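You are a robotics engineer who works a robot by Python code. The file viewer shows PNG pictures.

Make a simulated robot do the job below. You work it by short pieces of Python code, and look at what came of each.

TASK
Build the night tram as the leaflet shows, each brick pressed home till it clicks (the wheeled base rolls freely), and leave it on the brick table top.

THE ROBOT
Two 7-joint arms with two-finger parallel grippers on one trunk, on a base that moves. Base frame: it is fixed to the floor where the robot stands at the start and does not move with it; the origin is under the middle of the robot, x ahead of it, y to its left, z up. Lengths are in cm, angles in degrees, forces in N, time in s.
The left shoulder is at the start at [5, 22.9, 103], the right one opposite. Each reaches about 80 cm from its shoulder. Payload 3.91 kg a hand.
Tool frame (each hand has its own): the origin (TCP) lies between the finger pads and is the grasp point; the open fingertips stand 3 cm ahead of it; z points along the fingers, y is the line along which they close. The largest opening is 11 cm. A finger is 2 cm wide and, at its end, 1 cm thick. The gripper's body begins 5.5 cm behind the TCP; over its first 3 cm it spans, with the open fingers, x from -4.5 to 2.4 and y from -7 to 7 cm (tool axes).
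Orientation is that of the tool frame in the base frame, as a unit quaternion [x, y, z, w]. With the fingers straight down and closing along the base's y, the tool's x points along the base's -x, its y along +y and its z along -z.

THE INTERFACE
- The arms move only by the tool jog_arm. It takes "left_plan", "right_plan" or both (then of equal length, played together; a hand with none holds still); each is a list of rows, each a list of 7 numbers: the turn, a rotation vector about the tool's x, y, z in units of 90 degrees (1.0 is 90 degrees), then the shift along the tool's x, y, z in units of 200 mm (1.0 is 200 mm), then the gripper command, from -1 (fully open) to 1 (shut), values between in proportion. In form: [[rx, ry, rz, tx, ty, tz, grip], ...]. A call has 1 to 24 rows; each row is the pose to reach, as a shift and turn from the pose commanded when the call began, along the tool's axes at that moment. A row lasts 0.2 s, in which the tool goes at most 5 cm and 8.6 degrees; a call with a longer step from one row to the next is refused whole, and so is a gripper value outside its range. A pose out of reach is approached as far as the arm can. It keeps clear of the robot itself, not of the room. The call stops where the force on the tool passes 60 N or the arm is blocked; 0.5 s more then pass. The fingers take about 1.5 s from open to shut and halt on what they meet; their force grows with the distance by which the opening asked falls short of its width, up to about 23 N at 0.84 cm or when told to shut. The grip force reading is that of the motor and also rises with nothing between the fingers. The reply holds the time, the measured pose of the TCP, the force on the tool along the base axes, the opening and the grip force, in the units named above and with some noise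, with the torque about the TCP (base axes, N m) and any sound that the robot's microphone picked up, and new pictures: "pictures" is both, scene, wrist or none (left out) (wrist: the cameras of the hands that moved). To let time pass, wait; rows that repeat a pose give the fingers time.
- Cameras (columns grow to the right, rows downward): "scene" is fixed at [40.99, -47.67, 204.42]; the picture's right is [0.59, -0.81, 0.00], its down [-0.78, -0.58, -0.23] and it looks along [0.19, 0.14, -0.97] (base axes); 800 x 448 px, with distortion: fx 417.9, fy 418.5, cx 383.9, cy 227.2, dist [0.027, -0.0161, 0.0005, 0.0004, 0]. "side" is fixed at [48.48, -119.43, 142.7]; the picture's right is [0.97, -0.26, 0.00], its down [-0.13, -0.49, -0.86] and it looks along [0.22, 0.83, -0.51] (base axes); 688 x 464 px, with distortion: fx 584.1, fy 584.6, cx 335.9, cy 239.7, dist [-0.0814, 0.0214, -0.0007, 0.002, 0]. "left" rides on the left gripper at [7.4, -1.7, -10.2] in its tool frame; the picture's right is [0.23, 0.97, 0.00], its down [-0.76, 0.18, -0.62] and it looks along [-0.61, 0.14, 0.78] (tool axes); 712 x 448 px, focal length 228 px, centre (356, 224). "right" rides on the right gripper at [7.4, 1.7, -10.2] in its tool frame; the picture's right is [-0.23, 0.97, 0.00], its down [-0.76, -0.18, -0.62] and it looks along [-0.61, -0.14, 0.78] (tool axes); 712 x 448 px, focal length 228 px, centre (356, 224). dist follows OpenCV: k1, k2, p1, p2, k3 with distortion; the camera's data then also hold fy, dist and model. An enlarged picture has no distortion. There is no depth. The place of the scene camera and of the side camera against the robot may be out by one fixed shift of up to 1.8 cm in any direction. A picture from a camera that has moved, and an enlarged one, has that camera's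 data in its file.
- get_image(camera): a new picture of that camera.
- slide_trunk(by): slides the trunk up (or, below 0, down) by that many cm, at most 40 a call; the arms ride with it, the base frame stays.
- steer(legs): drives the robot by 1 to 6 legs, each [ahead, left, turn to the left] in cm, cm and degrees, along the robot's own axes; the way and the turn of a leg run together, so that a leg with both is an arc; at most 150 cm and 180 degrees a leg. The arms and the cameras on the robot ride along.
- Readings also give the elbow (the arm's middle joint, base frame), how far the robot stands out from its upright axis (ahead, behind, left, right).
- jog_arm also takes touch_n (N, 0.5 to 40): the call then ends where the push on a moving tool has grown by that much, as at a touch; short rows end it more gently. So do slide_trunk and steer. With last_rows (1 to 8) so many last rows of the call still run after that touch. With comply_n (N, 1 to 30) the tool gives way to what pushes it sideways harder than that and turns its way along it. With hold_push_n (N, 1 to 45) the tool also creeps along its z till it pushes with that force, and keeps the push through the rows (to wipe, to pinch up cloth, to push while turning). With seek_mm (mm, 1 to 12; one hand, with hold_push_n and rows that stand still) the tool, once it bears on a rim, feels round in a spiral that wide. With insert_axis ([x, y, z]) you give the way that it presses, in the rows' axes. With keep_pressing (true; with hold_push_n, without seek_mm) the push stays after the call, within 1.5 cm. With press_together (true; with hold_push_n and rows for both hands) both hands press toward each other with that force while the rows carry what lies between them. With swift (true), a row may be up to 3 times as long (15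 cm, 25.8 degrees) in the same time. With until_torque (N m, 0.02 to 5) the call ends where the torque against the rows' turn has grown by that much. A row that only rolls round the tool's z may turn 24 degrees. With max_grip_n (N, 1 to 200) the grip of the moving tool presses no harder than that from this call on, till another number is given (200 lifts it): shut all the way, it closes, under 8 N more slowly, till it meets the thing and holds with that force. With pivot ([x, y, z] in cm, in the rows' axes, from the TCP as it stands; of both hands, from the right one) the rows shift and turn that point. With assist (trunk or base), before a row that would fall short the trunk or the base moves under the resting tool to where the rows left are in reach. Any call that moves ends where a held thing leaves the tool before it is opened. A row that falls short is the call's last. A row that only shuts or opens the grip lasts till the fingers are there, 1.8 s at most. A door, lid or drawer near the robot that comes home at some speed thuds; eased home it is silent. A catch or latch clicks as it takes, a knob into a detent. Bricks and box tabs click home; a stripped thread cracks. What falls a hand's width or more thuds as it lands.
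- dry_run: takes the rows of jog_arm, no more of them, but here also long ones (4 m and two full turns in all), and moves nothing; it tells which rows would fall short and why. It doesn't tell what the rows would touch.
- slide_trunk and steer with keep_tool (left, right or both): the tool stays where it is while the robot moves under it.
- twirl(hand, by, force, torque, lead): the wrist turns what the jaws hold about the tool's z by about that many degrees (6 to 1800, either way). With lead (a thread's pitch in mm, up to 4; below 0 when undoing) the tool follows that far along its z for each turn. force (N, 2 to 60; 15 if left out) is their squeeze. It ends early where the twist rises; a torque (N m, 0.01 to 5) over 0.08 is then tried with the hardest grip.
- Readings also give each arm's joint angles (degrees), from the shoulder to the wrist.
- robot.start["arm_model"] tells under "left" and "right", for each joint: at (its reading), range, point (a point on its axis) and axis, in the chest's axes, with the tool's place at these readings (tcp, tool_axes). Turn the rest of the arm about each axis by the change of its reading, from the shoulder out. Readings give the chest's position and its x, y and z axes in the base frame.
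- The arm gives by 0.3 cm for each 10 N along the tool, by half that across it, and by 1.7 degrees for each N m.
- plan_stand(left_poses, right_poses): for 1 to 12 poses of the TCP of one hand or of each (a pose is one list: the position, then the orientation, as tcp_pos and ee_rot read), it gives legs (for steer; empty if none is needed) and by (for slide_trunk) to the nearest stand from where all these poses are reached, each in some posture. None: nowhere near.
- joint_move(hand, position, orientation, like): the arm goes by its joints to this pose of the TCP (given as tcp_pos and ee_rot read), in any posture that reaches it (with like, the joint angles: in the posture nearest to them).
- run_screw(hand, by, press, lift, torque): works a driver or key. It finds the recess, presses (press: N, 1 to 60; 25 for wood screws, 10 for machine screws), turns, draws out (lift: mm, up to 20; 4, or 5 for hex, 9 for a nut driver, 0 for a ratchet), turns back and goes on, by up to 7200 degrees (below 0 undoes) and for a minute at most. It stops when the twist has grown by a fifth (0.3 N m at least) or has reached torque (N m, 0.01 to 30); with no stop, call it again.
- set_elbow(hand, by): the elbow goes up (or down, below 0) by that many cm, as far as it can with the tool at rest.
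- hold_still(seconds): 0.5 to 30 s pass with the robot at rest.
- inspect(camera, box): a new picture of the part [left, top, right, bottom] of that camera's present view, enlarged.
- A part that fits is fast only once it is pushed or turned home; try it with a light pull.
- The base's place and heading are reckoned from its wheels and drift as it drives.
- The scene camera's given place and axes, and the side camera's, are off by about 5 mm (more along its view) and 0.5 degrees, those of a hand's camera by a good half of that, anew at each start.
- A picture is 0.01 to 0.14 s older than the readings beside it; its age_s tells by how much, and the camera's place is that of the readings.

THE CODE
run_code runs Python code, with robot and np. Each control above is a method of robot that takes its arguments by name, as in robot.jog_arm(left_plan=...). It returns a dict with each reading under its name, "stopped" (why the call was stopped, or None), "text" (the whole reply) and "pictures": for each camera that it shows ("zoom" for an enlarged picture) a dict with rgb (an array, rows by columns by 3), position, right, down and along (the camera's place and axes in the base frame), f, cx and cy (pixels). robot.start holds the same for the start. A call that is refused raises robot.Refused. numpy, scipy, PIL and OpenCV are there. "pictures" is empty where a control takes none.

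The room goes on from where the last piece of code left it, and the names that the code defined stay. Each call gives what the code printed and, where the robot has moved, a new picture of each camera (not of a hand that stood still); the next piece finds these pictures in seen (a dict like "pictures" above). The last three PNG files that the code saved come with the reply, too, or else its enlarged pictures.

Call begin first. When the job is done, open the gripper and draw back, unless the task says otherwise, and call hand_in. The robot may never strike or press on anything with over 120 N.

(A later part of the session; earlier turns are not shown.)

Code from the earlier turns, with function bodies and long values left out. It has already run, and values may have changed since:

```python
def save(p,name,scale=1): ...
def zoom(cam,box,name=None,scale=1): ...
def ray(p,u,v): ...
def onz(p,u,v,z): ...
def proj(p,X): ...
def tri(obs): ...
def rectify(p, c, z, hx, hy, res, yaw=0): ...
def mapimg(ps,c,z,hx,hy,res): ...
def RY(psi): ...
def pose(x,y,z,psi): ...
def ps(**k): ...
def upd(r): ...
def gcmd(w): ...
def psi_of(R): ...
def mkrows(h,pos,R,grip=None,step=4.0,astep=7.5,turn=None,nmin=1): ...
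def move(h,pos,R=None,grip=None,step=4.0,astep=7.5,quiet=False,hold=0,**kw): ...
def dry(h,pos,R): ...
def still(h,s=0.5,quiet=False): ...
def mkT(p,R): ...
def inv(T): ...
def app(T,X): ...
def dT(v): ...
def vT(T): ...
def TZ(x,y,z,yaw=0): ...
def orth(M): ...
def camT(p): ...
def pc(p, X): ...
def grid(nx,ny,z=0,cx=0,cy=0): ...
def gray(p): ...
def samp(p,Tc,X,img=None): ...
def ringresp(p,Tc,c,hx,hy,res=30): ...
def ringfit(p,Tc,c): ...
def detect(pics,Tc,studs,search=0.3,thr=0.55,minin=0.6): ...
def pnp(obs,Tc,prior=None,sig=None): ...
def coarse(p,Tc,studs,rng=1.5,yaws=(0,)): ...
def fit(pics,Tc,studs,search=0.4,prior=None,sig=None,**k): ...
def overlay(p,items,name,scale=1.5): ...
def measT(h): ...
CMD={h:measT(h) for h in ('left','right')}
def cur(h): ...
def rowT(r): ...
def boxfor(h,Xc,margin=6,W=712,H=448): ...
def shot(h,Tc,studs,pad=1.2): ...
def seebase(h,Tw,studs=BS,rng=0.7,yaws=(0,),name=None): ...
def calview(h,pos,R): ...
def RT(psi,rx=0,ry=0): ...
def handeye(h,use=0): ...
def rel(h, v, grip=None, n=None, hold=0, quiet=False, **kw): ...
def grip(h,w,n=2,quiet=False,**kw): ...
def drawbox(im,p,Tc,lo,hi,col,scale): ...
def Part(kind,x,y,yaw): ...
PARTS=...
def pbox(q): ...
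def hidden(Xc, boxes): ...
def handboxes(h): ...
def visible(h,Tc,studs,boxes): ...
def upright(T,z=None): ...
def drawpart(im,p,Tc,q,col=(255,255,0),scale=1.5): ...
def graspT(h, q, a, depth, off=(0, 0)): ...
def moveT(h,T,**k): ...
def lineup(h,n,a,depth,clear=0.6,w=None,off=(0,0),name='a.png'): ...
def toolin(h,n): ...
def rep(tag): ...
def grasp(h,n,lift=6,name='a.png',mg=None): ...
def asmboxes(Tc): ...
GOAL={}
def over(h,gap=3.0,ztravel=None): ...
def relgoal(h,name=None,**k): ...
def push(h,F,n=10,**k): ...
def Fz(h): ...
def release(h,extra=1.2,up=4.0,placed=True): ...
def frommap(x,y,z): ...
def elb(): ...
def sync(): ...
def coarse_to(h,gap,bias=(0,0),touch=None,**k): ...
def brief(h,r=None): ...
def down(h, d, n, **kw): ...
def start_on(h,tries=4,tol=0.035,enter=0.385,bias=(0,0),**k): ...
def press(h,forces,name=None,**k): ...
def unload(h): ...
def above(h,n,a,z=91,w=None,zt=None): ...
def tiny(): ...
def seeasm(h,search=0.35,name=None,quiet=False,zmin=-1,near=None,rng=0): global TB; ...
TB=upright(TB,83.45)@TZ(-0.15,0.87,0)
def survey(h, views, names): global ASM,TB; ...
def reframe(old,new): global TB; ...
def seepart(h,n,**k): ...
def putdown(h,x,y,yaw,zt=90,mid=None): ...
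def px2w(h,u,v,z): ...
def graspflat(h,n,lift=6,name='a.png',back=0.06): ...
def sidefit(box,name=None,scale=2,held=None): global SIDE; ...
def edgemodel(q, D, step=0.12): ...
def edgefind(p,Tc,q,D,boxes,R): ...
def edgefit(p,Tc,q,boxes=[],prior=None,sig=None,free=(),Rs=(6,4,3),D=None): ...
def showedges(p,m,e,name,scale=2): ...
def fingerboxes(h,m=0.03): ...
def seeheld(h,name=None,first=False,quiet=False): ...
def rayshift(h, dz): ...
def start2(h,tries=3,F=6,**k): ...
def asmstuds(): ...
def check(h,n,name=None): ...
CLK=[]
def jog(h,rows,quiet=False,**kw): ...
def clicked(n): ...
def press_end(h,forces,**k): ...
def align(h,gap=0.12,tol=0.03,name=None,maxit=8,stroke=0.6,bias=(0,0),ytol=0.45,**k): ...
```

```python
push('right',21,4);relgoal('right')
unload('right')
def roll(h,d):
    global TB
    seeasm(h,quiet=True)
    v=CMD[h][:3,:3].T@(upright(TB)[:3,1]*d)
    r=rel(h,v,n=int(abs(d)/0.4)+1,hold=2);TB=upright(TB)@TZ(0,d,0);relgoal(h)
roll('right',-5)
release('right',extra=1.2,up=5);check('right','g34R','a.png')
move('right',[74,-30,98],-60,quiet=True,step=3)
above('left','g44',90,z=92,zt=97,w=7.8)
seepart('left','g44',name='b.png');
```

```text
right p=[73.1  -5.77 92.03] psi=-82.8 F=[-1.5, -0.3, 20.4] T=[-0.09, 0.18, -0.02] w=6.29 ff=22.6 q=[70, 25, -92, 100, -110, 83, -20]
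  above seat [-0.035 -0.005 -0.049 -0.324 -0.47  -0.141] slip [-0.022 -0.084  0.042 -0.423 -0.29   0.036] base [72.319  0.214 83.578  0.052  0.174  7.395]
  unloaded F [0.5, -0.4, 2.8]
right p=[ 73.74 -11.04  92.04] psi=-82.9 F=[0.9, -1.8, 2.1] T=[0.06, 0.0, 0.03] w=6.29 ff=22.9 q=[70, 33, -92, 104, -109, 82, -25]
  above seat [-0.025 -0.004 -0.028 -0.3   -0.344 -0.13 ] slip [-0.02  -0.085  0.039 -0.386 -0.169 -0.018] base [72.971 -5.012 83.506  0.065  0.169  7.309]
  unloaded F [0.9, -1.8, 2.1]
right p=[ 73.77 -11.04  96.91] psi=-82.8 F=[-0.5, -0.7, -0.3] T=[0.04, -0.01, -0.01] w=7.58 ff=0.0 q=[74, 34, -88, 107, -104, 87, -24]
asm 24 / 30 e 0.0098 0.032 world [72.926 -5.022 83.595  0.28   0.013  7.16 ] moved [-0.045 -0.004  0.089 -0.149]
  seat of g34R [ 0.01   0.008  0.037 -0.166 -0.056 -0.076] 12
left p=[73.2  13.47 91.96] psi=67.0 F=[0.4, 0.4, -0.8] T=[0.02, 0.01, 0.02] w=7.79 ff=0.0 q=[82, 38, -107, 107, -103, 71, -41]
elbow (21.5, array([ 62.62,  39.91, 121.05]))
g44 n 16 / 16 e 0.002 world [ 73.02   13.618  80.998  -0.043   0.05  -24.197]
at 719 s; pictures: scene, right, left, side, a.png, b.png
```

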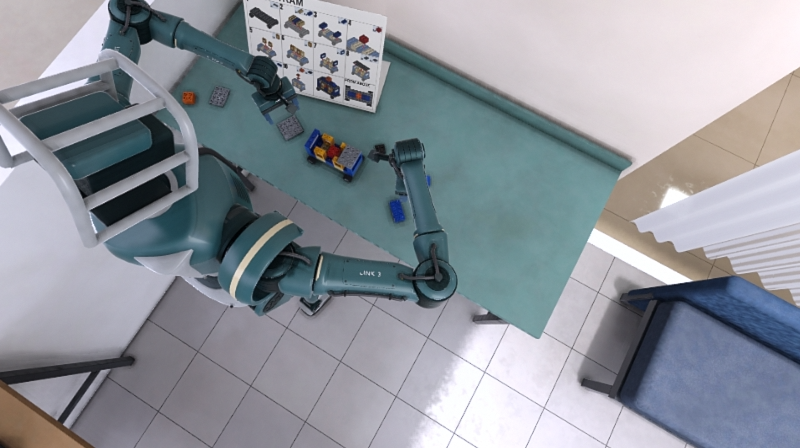

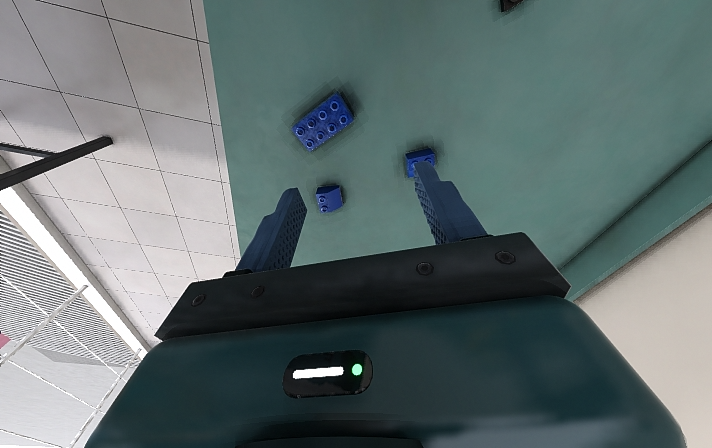

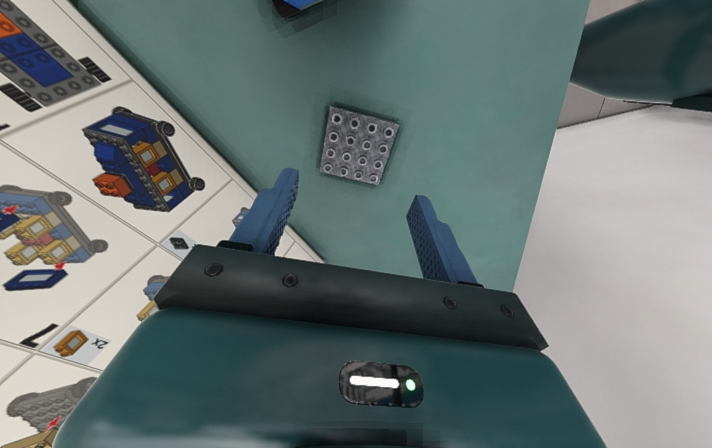

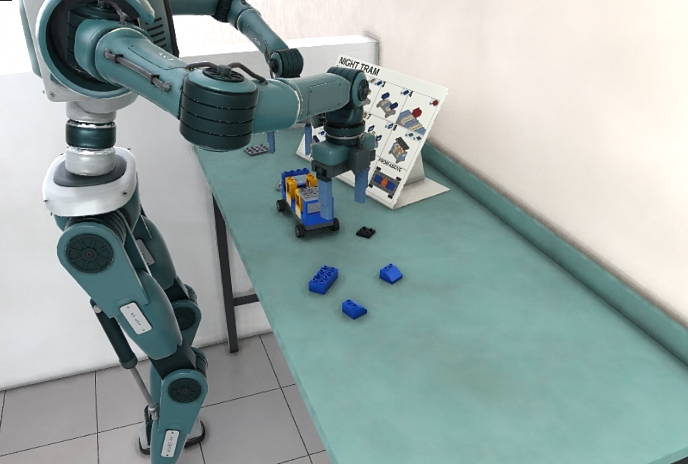

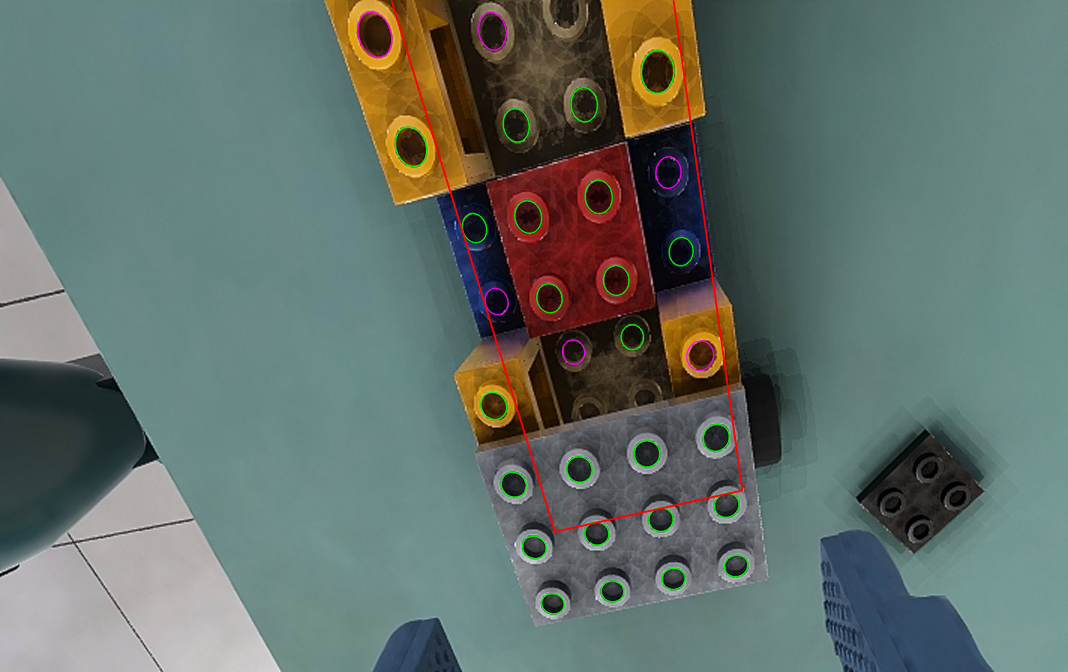

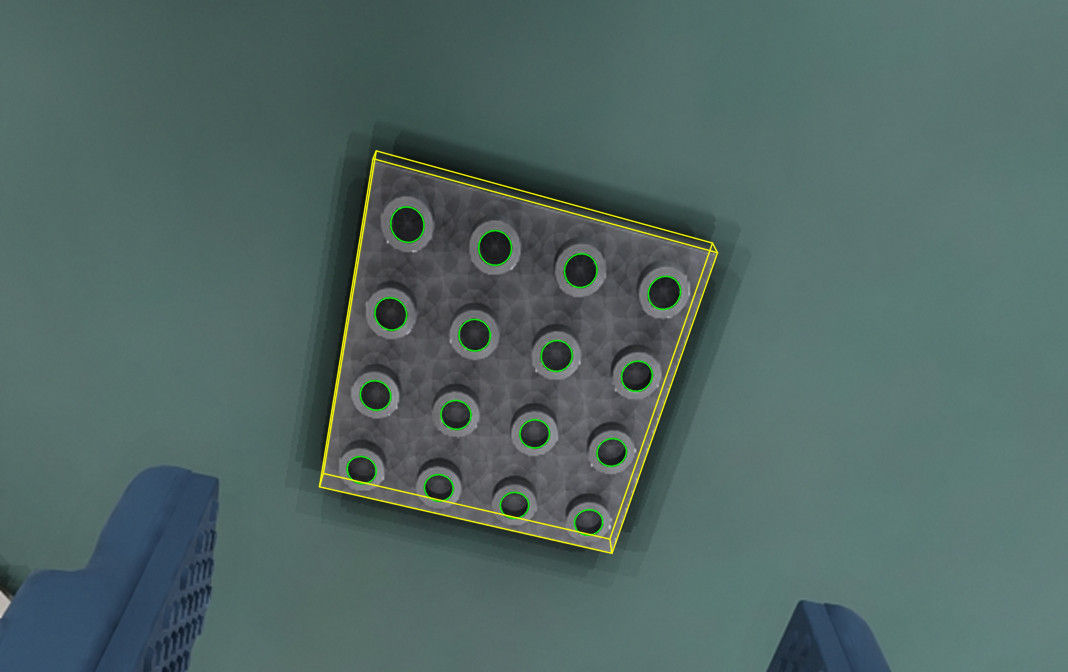

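```python
move('right',[74,-36,98],-90,quiet=True,step=3)
lineup('left','g44',90,0.5,clear=0.9,w=7.8,name=None)
graspflat('left','g44',lift=13,back=0.02,name='b.png')
GOAL['g44']=TZ(0,0,6.4,0)
over('left',2.5,ztravel=97)
seeheld('left');seeasm('left',search=0.55);
coarse_to('left',1.0,(-0.01,0.2),touch=3)
coarse_to('left',0.15,(-0.01,0.12),touch=3)
seeheld('left');relgoal('left','a.png');
```

```text
g44 n 16 / 16 e 0.0018 world [ 73.047  13.664  81.008  -0.031   0.078 -24.169]
  err [ 0.039 -0.079  0.07  -0.064 -0.007 -0.212]
  err [ 0.006  0.014  0.066 -0.064 -0.007 -0.182]
  err [-0.021 -0.004 -0.038  0.048  0.031  0.245]
left p=[73.15 13.54 84.85] psi=66.4 F=[0.0, 0.4, 0.3] T=[0.02, 0.01, -0.01] w=7.79 ff=0.1 q=[74, 34, -110, 99, -109, 65, -42]
left p=[73.04 13.57 83.03] psi=66.2 F=[-0.2, -0.2, 0.2] T=[0.0, -0.03, -0.02] w=7.79 ff=0.1 q=[72, 33, -110, 96, -110, 63, -43] | stopped in row 13 (left hand): touch
  at touch [-0.027  0.086  0.102  0.004 -0.034 -0.033] table at tool z 3.1377279131673834
  before closing [-0.036  0.079  0.102  0.008 -0.063 -0.051]
left p=[73.05 13.57 83.03] psi=66.2 F=[0.5, 0.7, -0.5] T=[0.01, 0.01, 0.03] w=6.3 ff=22.3 q=[72, 33, -110, 96, -110, 63, -43]
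left p=[73.11 13.47 96.07] psi=66.2 F=[0.2, 0.6, 0.2] T=[-0.01, 0.02, 0.03] w=6.3 ff=22.6 q=[85, 39, -103, 110, -100, 76, -42]
held g44 16 e 0.0019 dev from plan (part frame) [-0.025  0.087  0.101  0.044  0.035  0.066]
left p=[72.87 -5.09 95.04] psi=96.8 F=[0.1, -0.4, -0.6] T=[0.01, -0.02, -0.01] w=6.3 ff=22.9 q=[80, 6, -100, 89, -100, 79, 1]
held g44 16 e 0.0023 dev from plan (part frame) [-0.027  0.092  0.097  0.154  0.003  0.035]
asm 16 / 16 e 0.0046 0.0145 world [73.003 -4.976 83.478  0.083 -0.056  7.596] moved [ 0.082  0.035 -0.117  0.436]
held g44 16 e 0.0022 dev from plan (part frame) [-0.027  0.093  0.096  0.148  0.008  0.039]
  above seat [ 0.043  0.191  0.594  0.029 -0.03  -0.03 ] slip [-0.027  0.093  0.096  0.15   0.009  0.038] base [72.893 -5.112 83.499  0.031 -0.014  7.581]
at 737 s; pictures: scene, right, left, side, b.png, a.png
```

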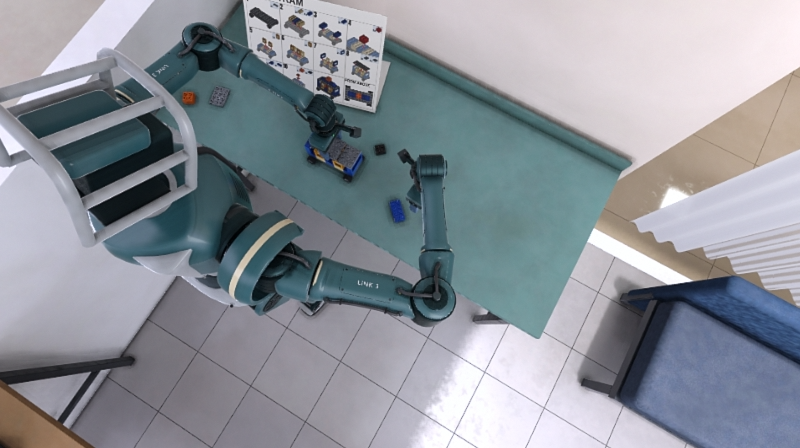

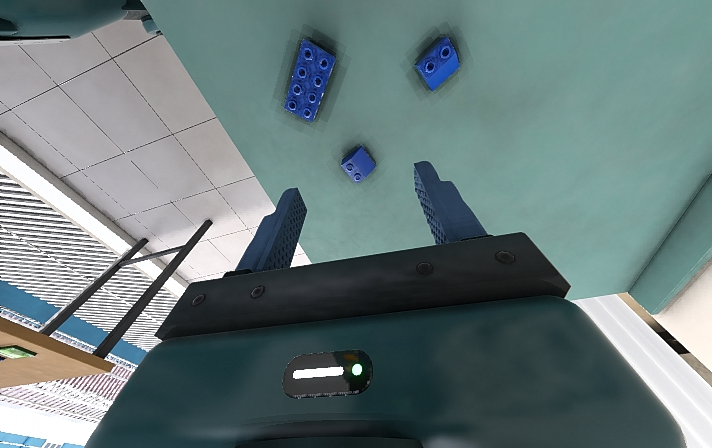

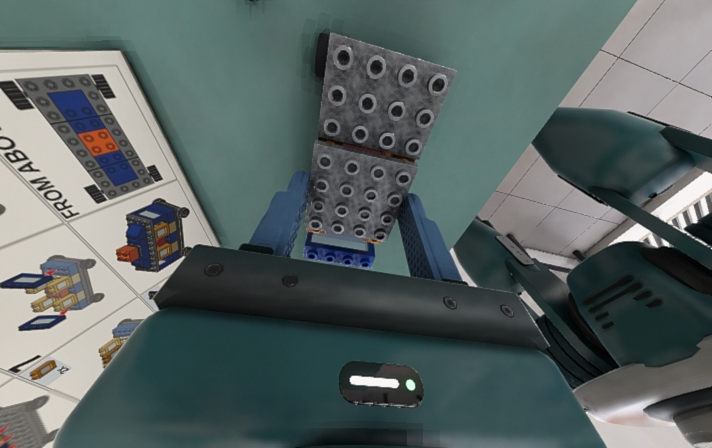

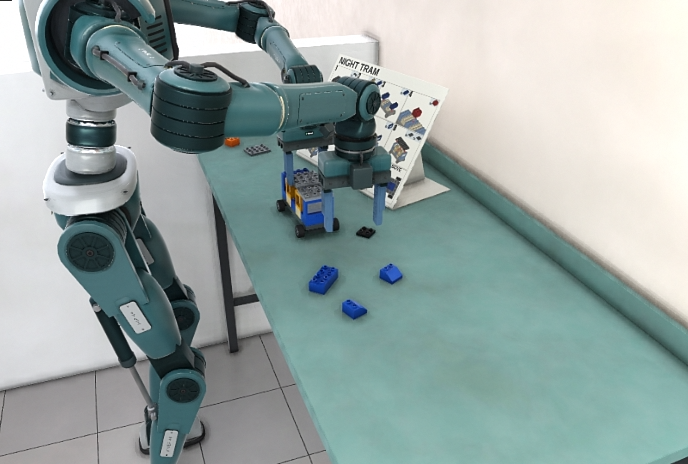

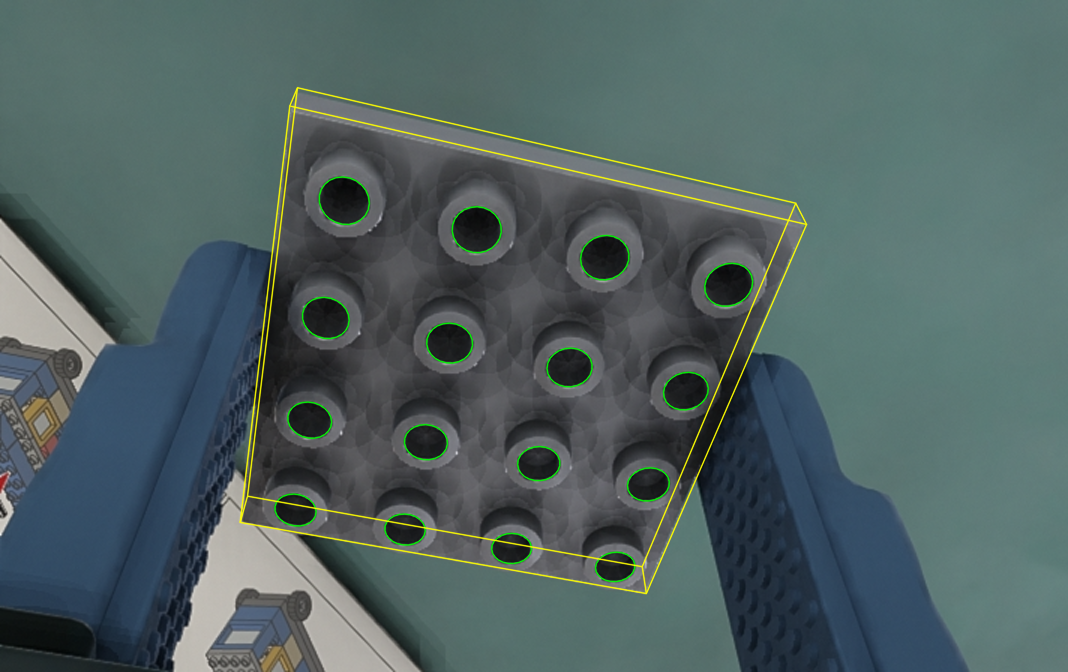

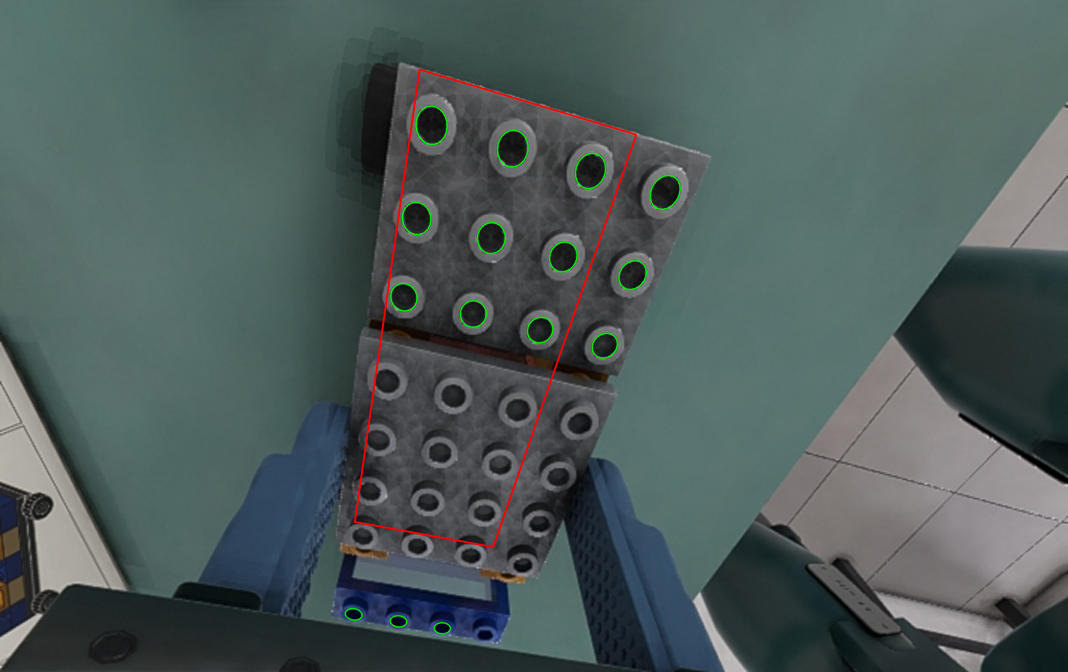

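```python
ok=False
if start_on('left',enter=0.39,tries=2,tol=0.025,bias=(-0.005,0.02)): ok=press_end('left',[10,14,18,22])
zoom('scene',[280,100,380,200],'c.png',1.2);
```

```text
bottom xy [0.051 0.172] gap 0.145 ang [ 0.01 -0.14 -0.04]
  bottom xy [ 0.034 -0.009] gap 0.130 ang [ 0.06  0.04 -0.02]
  bottom xy [-0.009 -0.054] gap 0.204 ang [ 0.04  0.01 -0.02]
  bottom xy [-0.051 -0.119] gap 0.175 ang [-0.01  0.08  0.02]
  bottom xy [0.023 0.002] gap 0.023 ang [ 0.08  0.07 -0.02]
left p=[72.93 -4.98 92.34] psi=97.4 F=[0.7, -0.2, 0.7] T=[-0.06, 0.05, -0.02] w=6.3 ff=22.9 q=[77, 6, -101, 87, -102, 77, 0] | stopped in row 7 (left hand): touch
  above seat [-0.005  0.013  0.289 -0.229  0.087 -0.04 ] slip [-0.027  0.092  0.097  0.148  0.003  0.039] base [72.906 -4.908 83.597  0.058 -0.06   7.46 ]
left p=[72.94 -5.   92.13] psi=97.3 F=[-1.4, -0.1, 9.3] T=[-0.01, 0.02, 0.03] w=6.3 ff=22.9 q=[77, 6, -101, 87, -102, 76, 0]
  above seat [-0.014  0.016  0.233 -0.337 -0.071 -0.047] slip [-0.027  0.091  0.099  0.136  0.005  0.039] base [72.93  -4.921 83.445  0.144 -0.056  7.38 ]
left p=[72.94 -5.1  92.08] psi=97.4 F=[1.1, -0.3, 12.1] T=[0.14, 0.13, -0.04] w=6.3 ff=23.3 q=[77, 6, -101, 86, -102, 76, 0] | heard: click
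  above seat [-0.012  0.007 -0.008  0.085  0.162 -0.037] slip [-0.028  0.091  0.1    0.355  0.052  0.052] base [72.923 -5.012 83.638  0.115 -0.093  7.469]
CLICK at 14
at 751 s; pictures: scene, left, side, c.png
```

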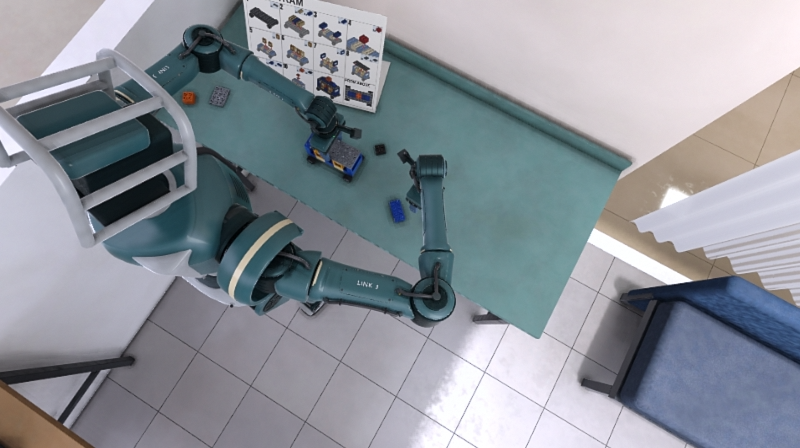

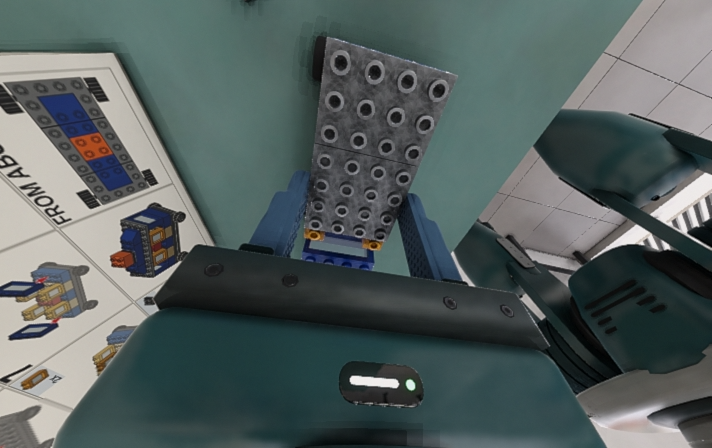

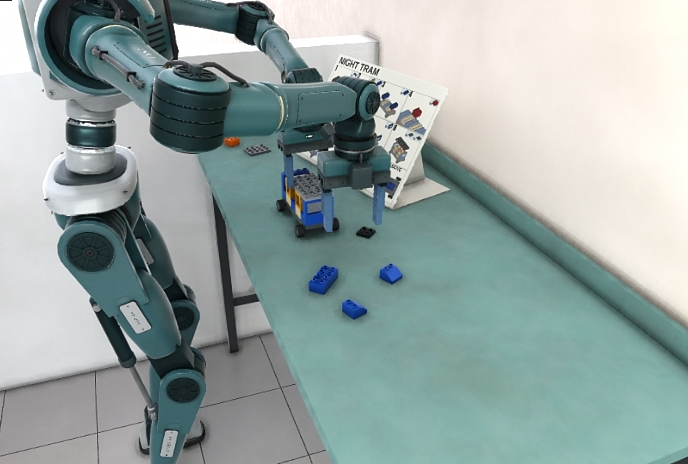

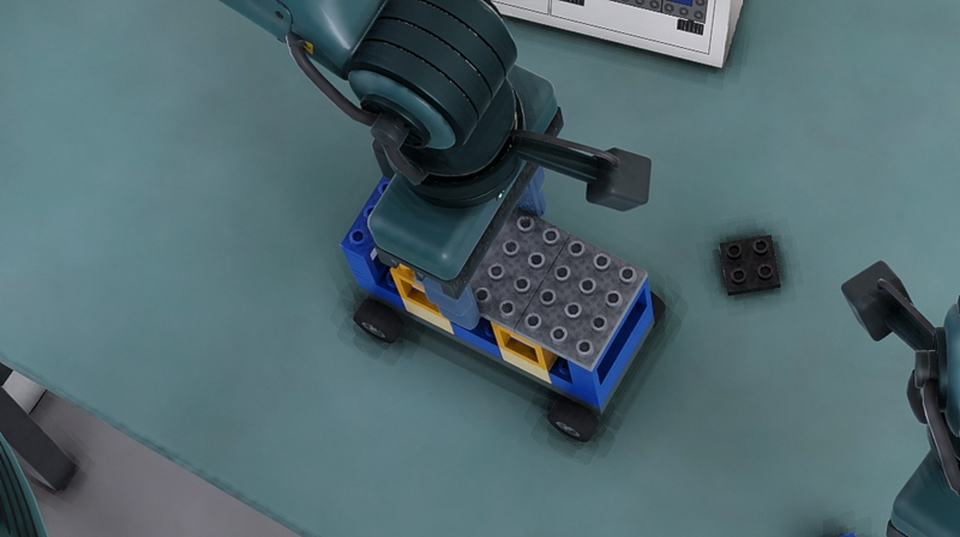

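```python
push('left',19,4);relgoal('left');unload('left')
roll('left',6)
release('left',extra=1.2,up=4);check('left','g44')
move('left',[68,20,97],100,quiet=True,step=3)
above('left','g34L',90,z=88.5,zt=95,w=7.8)
lineup('left','g34L',90,0.5,clear=0.9,w=7.8,off=(0,0.5),name=None);print(elb())
graspflat('left','g34L',lift=12,back=0.02,name='b.png');print(elb())
GOAL['g34L']=TZ(0,5.6,6.4,0)
move('left',[68,22,97],100,quiet=True,step=3)
over('left',2.5,ztravel=97)
seeheld('left');seeasm('left',search=0.55,zmin=5);
coarse_to('left',1.0,(0,0.2),touch=3,zmin=5)
coarse_to('left',0.15,(0,0.12),touch=3,zmin=5)
seeheld('left');relgoal('left','a.png',zmin=5);
```

```text
left p=[73.07 -5.08 92.05] psi=97.5 F=[0.1, 0.2, 19.2] T=[0.13, 0.16, 0.01] w=6.3 ff=23.0 q=[77, 6, -101, 86, -102, 76, 0]
  above seat [-0.015  0.01  -0.01   0.092  0.035 -0.05 ] slip [-0.027  0.089  0.103  0.511  0.035  0.035] base [73.058 -5.016 83.612  0.013 -0.053  7.541]
  unloaded F [0.5, 0.4, 0.2]
left p=[72.09  0.98 92.02] psi=97.4 F=[0.7, 0.8, -1.3] T=[-0.03, -0.03, 0.02] w=6.3 ff=23.0 q=[78, 17, -103, 97, -104, 75, 1]
  above seat [-0.015  0.009 -0.012  0.147  0.088 -0.08 ] slip [-0.027  0.089  0.104  0.508  0.04   0.037] base [72.199  0.997 83.48   0.039 -0.024  7.497]
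  unloaded F [0.7, 0.8, -1.3]
left p=[72.09  0.92 96.1 ] psi=97.4 F=[-0.2, 0.0, 0.4] T=[-0.01, -0.02, 0.01] w=7.6 ff=0.1 q=[82, 18, -100, 100, -100, 79, 1]
asm 34 / 34 e 0.0049 0.0201 world [72.067  1.053 83.584  0.061  0.137  7.516] moved [-0.123  0.072  0.103  0.019]
  seat of g44 [-0.012  0.002  0.012  0.016 -0.008 -0.044] 16
left p=[67.97 39.29 88.53] psi=110.0 F=[-0.4, -0.1, 0.4] T=[0.0, -0.01, 0.02] w=7.8 ff=0.0 q=[77, 77, -110, 107, -104, 60, -36]
elbow (18.5, array([ 45.76,  52.29, 122.97]))
g34L n 12 / 12 e 0.0015 world [68.506 39.575 80.914 -0.04  -0.051 18.999]
  err [ 0.032  0.057 -0.043  0.033  0.047  0.202]
left p=[68.34 39.93 84.98] psi=109.4 F=[-0.2, -0.1, -0.2] T=[-0.03, 0.03, 0.01] w=7.8 ff=0.0 q=[73, 73, -111, 101, -104, 54, -37]
(17.2, array([ 47.36,  51.84, 121.65]))
left p=[68.26 40.09 83.02] psi=108.8 F=[-0.4, -0.2, 0.7] T=[-0.02, -0.05, -0.01] w=7.8 ff=0.0 q=[70, 72, -112, 99, -105, 52, -37] | stopped in row 11 (left hand): touch
  at touch [ 0.021 -0.045  0.092  0.189 -0.123  0.266] table at tool z 3.1483538711423593
  before closing [ 0.007 -0.031  0.092  0.147 -0.109  0.259]
left p=[68.3  40.06 83.03] psi=108.8 F=[-1.0, -0.3, 0.4] T=[0.02, -0.03, -0.03] w=6.29 ff=22.8 q=[70, 72, -112, 99, -105, 52, -37]
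left p=[68.32 40.07 95.19] psi=108.8 F=[0.1, 0.2, -0.6] T=[-0.01, 0.02, 0.0] w=6.29 ff=22.3 q=[81, 83, -102, 112, -99, 71, -40]
held g34L 12 e 0.0026 dev from plan (part frame) [-0.025 -0.011  0.088  0.309 -0.136  0.158]
(19.9, array([ 43.07,  52.84, 124.4 ]))
left p=[71.21  6.9  94.74] psi=97.4 F=[0.4, 0.1, -0.2] T=[0.0, 0.02, 0.01] w=6.29 ff=22.4 q=[79, 29, -100, 108, -104, 78, -1]
held g34L 12 e 0.0026 dev from plan (part frame) [-0.025 -0.014  0.087  0.239 -0.078  0.175]
asm 17 / 17 e 0.0032 0.0071 world [72.084  1.153 83.644 -0.094  0.106  7.346] moved [ 0.03   0.097  0.061 -0.17 ]
held g34L 12 e 0.0023 dev from plan (part frame) [-0.026 -0.014  0.087  0.234 -0.068  0.19 ]
  above seat [-0.053  0.037  0.658 -0.037  0.171 -0.297] slip [-0.026 -0.014  0.087  0.229 -0.072  0.189] base [72.146  1.109 83.532 -0.023 -0.096  7.578]
at 781 s; pictures: scene, left, side, b.png, a.png
```

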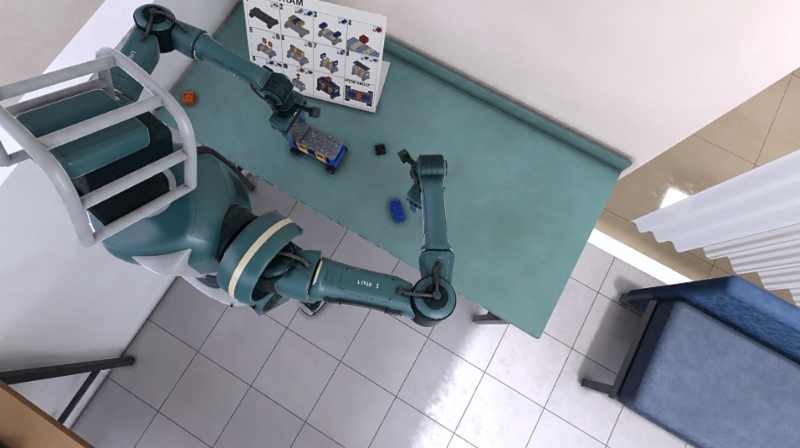

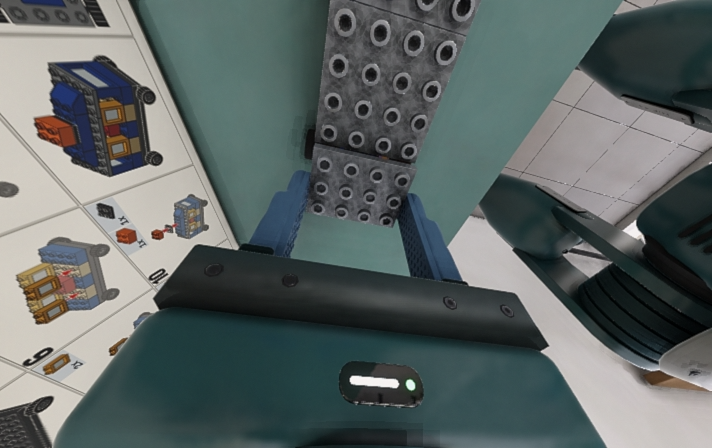

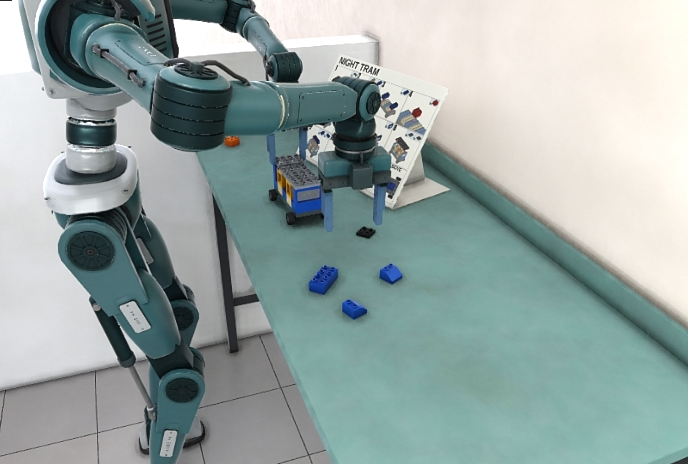

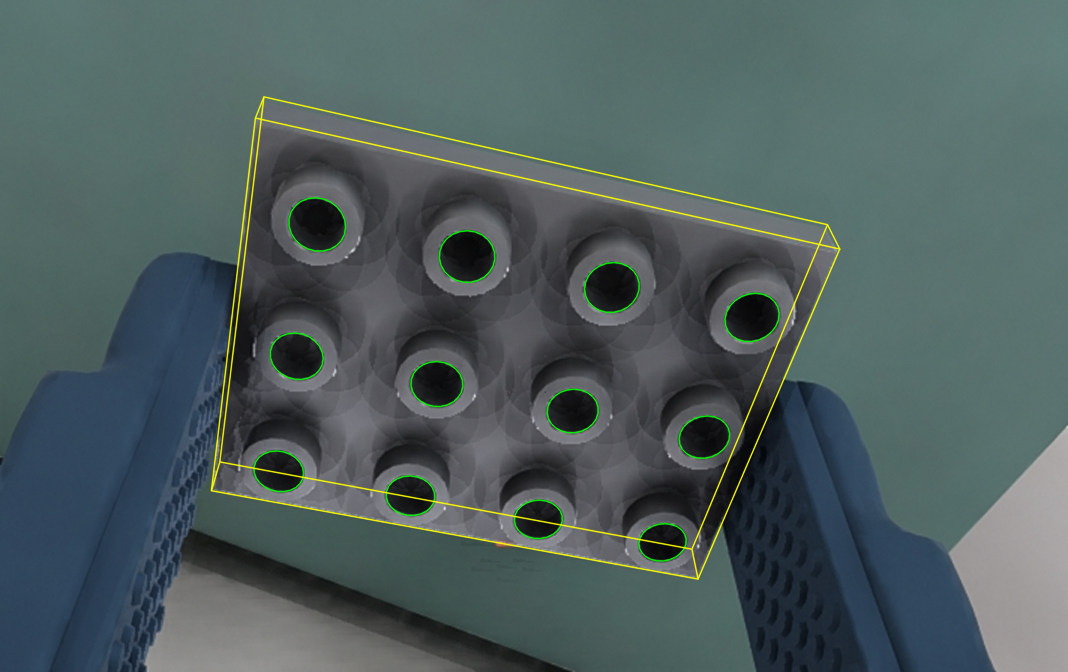

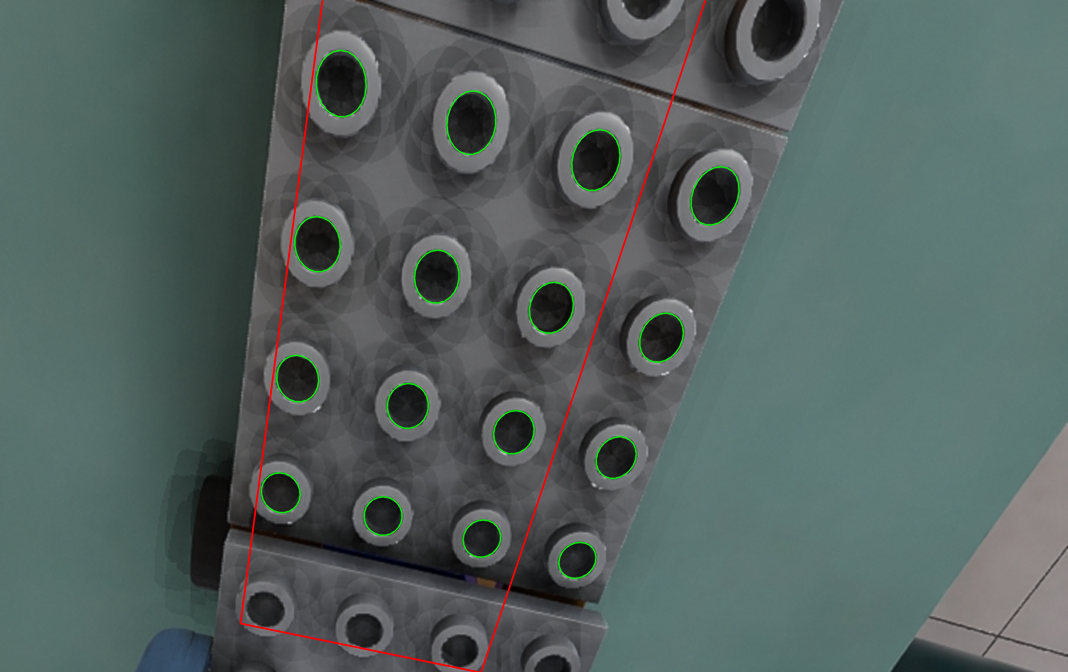

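```python
ok=False
if start_on('left',enter=0.39,tries=2,tol=0.025,bias=(0.012,0.0),zmin=5): ok=press_end('left',[14,18,22],zmin=5)
if ok:
    push('left',21,4);relgoal('left',zmin=5)
    release('left',extra=1.2,up=4);check('left','g34L','a.png')
```

```text
bottom xy [-0.067  0.037] gap 0.206 ang [-0.03  0.19 -0.32]
  bottom xy [0.021 0.069] gap 0.062 ang [-0.05 -0.13 -0.01]
  bottom xy [-0.018  0.045] gap 0.251 ang [-0.09 -0.15  0.01]
  bottom xy [0.022 0.052] gap 0.146 ang [-0.12 -0.16  0.  ]
  bottom xy [-0.01  -0.089] gap 0.172 ang [-0.2  -0.08 -0.11]
  bottom xy [0.071 0.087] gap 0.050 ang [-0.13 -0.17 -0.02]
  bottom xy [-0.013 -0.063] gap 0.180 ang [-0.11 -0.14 -0.03]
  bottom xy [0.019 0.019] gap 0.094 ang [-0.12 -0.13 -0.  ]
left p=[71.31  7.31 92.33] psi=97.2 F=[-0.3, -0.1, 0.7] T=[0.0, -0.03, -0.02] w=6.29 ff=22.9 q=[78, 29, -103, 106, -106, 75, -2] | stopped in row 8 (left hand): touch
  above seat [-0.016  0.011  0.331 -0.163 -0.213  0.087] slip [-0.026 -0.014  0.087  0.234 -0.084  0.172] base [72.085  1.23  83.533  0.063 -0.007  7.304]
left p=[71.35  7.04 92.21] psi=97.2 F=[-2.5, 0.0, 13.0] T=[-0.05, 0.06, 0.03] w=6.29 ff=23.1 q=[78, 28, -102, 106, -106, 75, -2]
  above seat [-0.017  0.014  0.24  -0.447 -0.223  0.08 ] slip [-0.027 -0.014  0.088  0.23  -0.057  0.191] base [72.136  0.928 83.521 -0.065 -0.034  7.33 ]
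left p=[71.42  7.05 91.99] psi=97.2 F=[-2.1, 0.2, 19.4] T=[0.05, 0.24, 0.03] w=6.29 ff=22.7 q=[78, 28, -103, 106, -106, 75, -2]
  above seat [-0.013  0.013  0.032 -0.402 -0.145  0.086] slip [-0.027 -0.014  0.088  0.235 -0.055  0.194] base [72.198  0.947 83.505 -0.019 -0.031  7.326]
left p=[71.42  7.05 91.96] psi=97.1 F=[-1.5, 0.1, 21.2] T=[0.03, 0.24, 0.06] w=6.29 ff=22.7 q=[78, 28, -103, 106, -106, 75, -2] | heard: click
  above seat [-0.013  0.006  0.005  0.031 -0.119  0.086] slip [-0.025 -0.02   0.096  0.68  -0.023  0.194] base [72.189  0.949 83.507 -0.007 -0.025  7.241]
CLICK at 22
left p=[71.42  7.05 91.96] psi=97.1 F=[-0.9, 0.1, 19.7] T=[0.04, 0.22, 0.02] w=6.29 ff=22.7 q=[78, 28, -103, 106, -106, 75, -2]
  above seat [-0.013  0.005  0.002 -0.009 -0.149  0.09 ] slip [-0.025 -0.02   0.096  0.687 -0.017  0.198] base [72.197  0.942 83.515 -0.043 -0.066  7.241]
  unloaded F [-1.4, 0.3, 2.6]
left p=[71.34  7.23 95.91] psi=97.2 F=[0.0, -0.4, -0.2] T=[0.01, 0.04, 0.04] w=7.59 ff=0.0 q=[81, 30, -100, 109, -102, 79, -2]
asm 29 / 29 e 0.0041 0.0101 world [72.19   1.083 83.561 -0.001 -0.142  7.402] moved [0.01  0.141 0.045 0.16 ]
  seat of g34L [-0.008 -0.001  0.01  -0.067  0.06   0.082] 12
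at 809 s; pictures: scene, left, side, a.png
```

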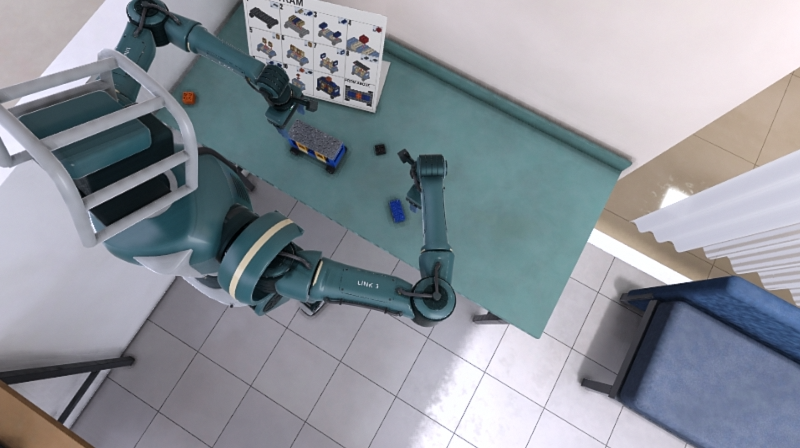

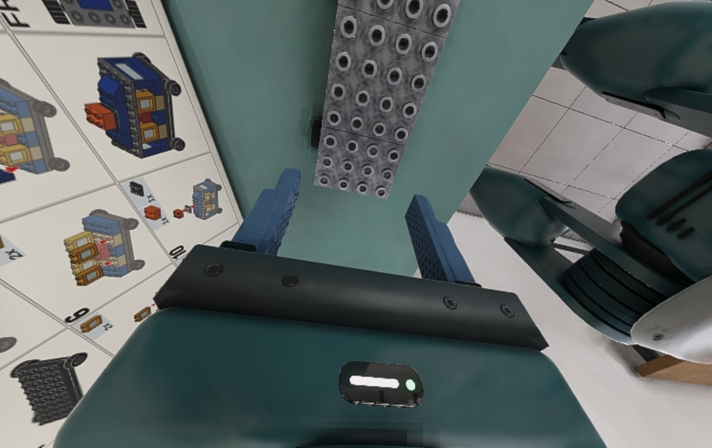

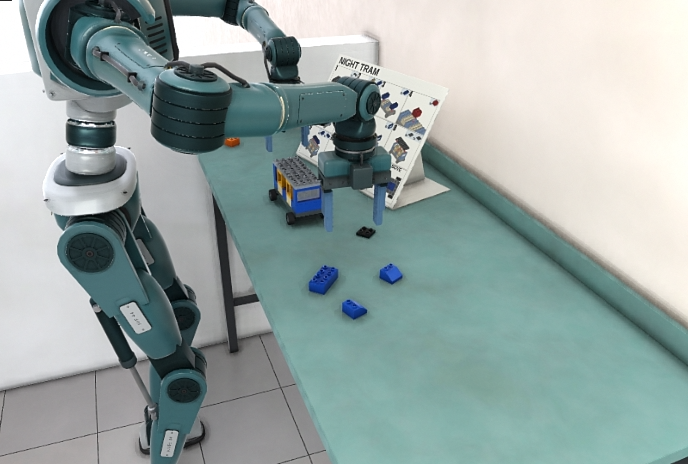

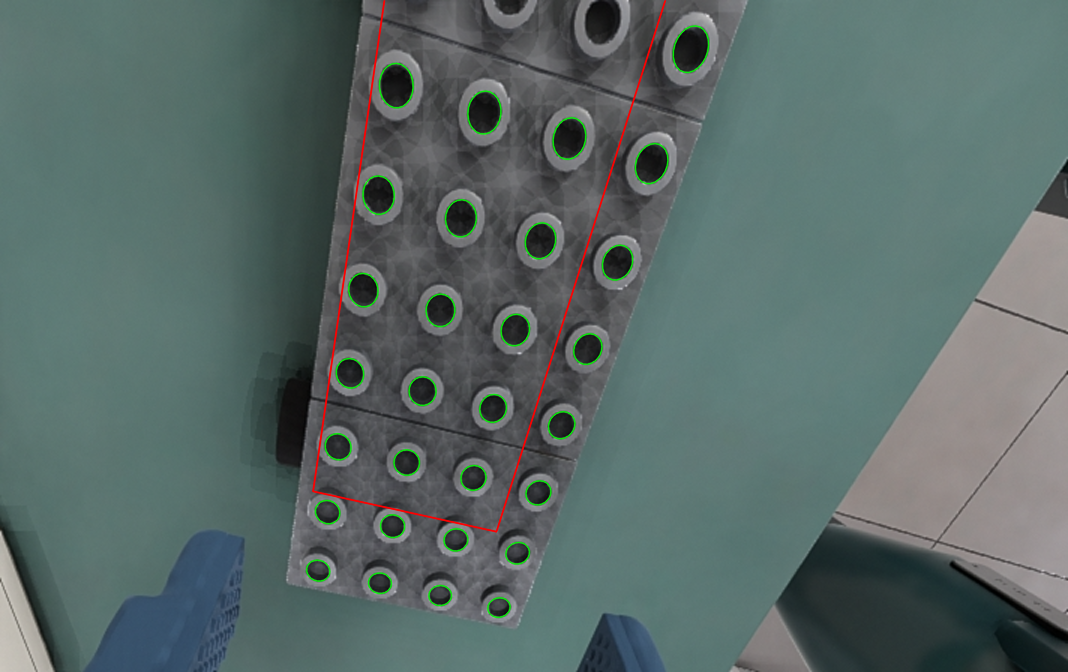

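```python
move('left',[71.3,7.2,99],97,quiet=True)
move('left',[66,24,99],95,quiet=True,step=3,astep=6)
print({k:np.round(v['T'][:3,3],2).tolist() for k,v in PARTS.items()})
print(list(GOAL.keys()))
print(np.round(TB,3))
```

```text
{'blueA': [83.83, -14.05, 82.12], 'blueB': [85.59, -30.94, 82.2], 'blueC': [82.89, -39.66, 82.21], 'blueD': [70.48, -30.54, 82.27], 'g34R': [87.15, -22.21, 80.91], 'tanA': [63.49, 24.74, 82.2], 'tanB': [57.77, 38.41, 82.13], 'yA': [57.73, 30.69, 84.17], 'yB': [77.72, 42.53, 84.23], 'wL': [73.72, 32.45, 84.11], 'g34L': [68.44, 39.58, 80.98], 'g44': [73.04, 13.67, 81.0], 'orange': [61.72, 46.6, 82.27], 'wR': [70.07, -19.19, 84.12], 'yC': [61.56, -22.11, 84.18], 'yD': [62.93, -35.69, 84.11], 'red': [101.6, -26.78, 82.16], 'black': [83.86, -14.33, 80.96], 'slA': [83.41, -31.98, 82.27], 'slB': [73.65, -40.34, 82.27]}
['blueA', 'tanA', 'tanB', 'blueB', 'blueC', 'red', 'yC', 'yD', 'yA', 'yB', 'wL', 'wR', 'g34R', 'g44', 'g34L']
[[ 0.992 -0.129 -0.002 72.19 ]
 [ 0.129  0.992 -0.     1.083]
 [ 0.002 -0.     1.    83.561]
 [ 0.     0.     0.     1.   ]]
at 812 s; pictures: scene, left, side
```

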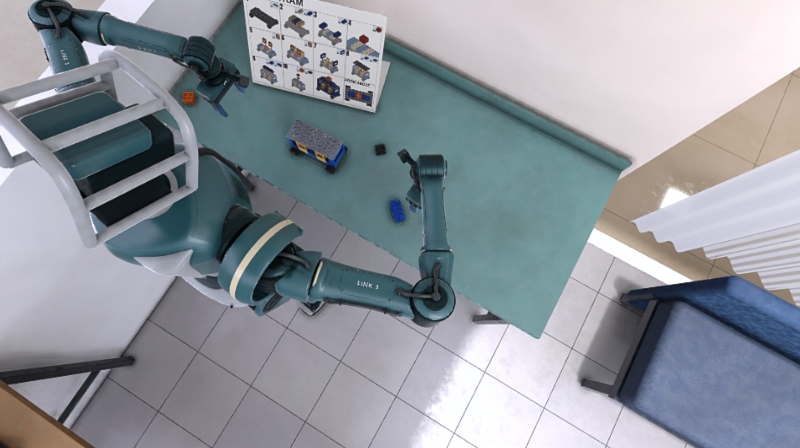

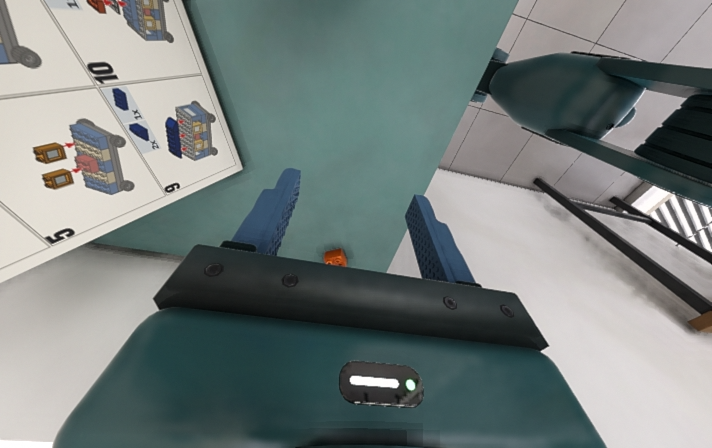

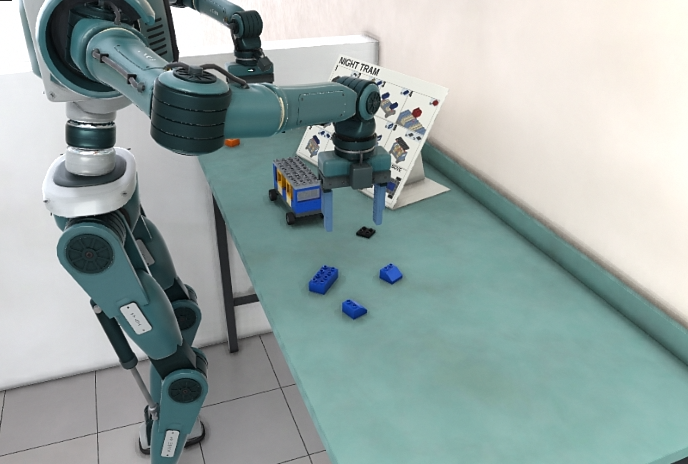

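```python
zoom('left',[100,75,240,200],'a.png')
zoom('scene',[250,50,320,100],'b.png')
zoom('scene',[305,60,385,120],'c.png')
```

```text
at 812 s; pictures: a.png, b.png, c.png
```

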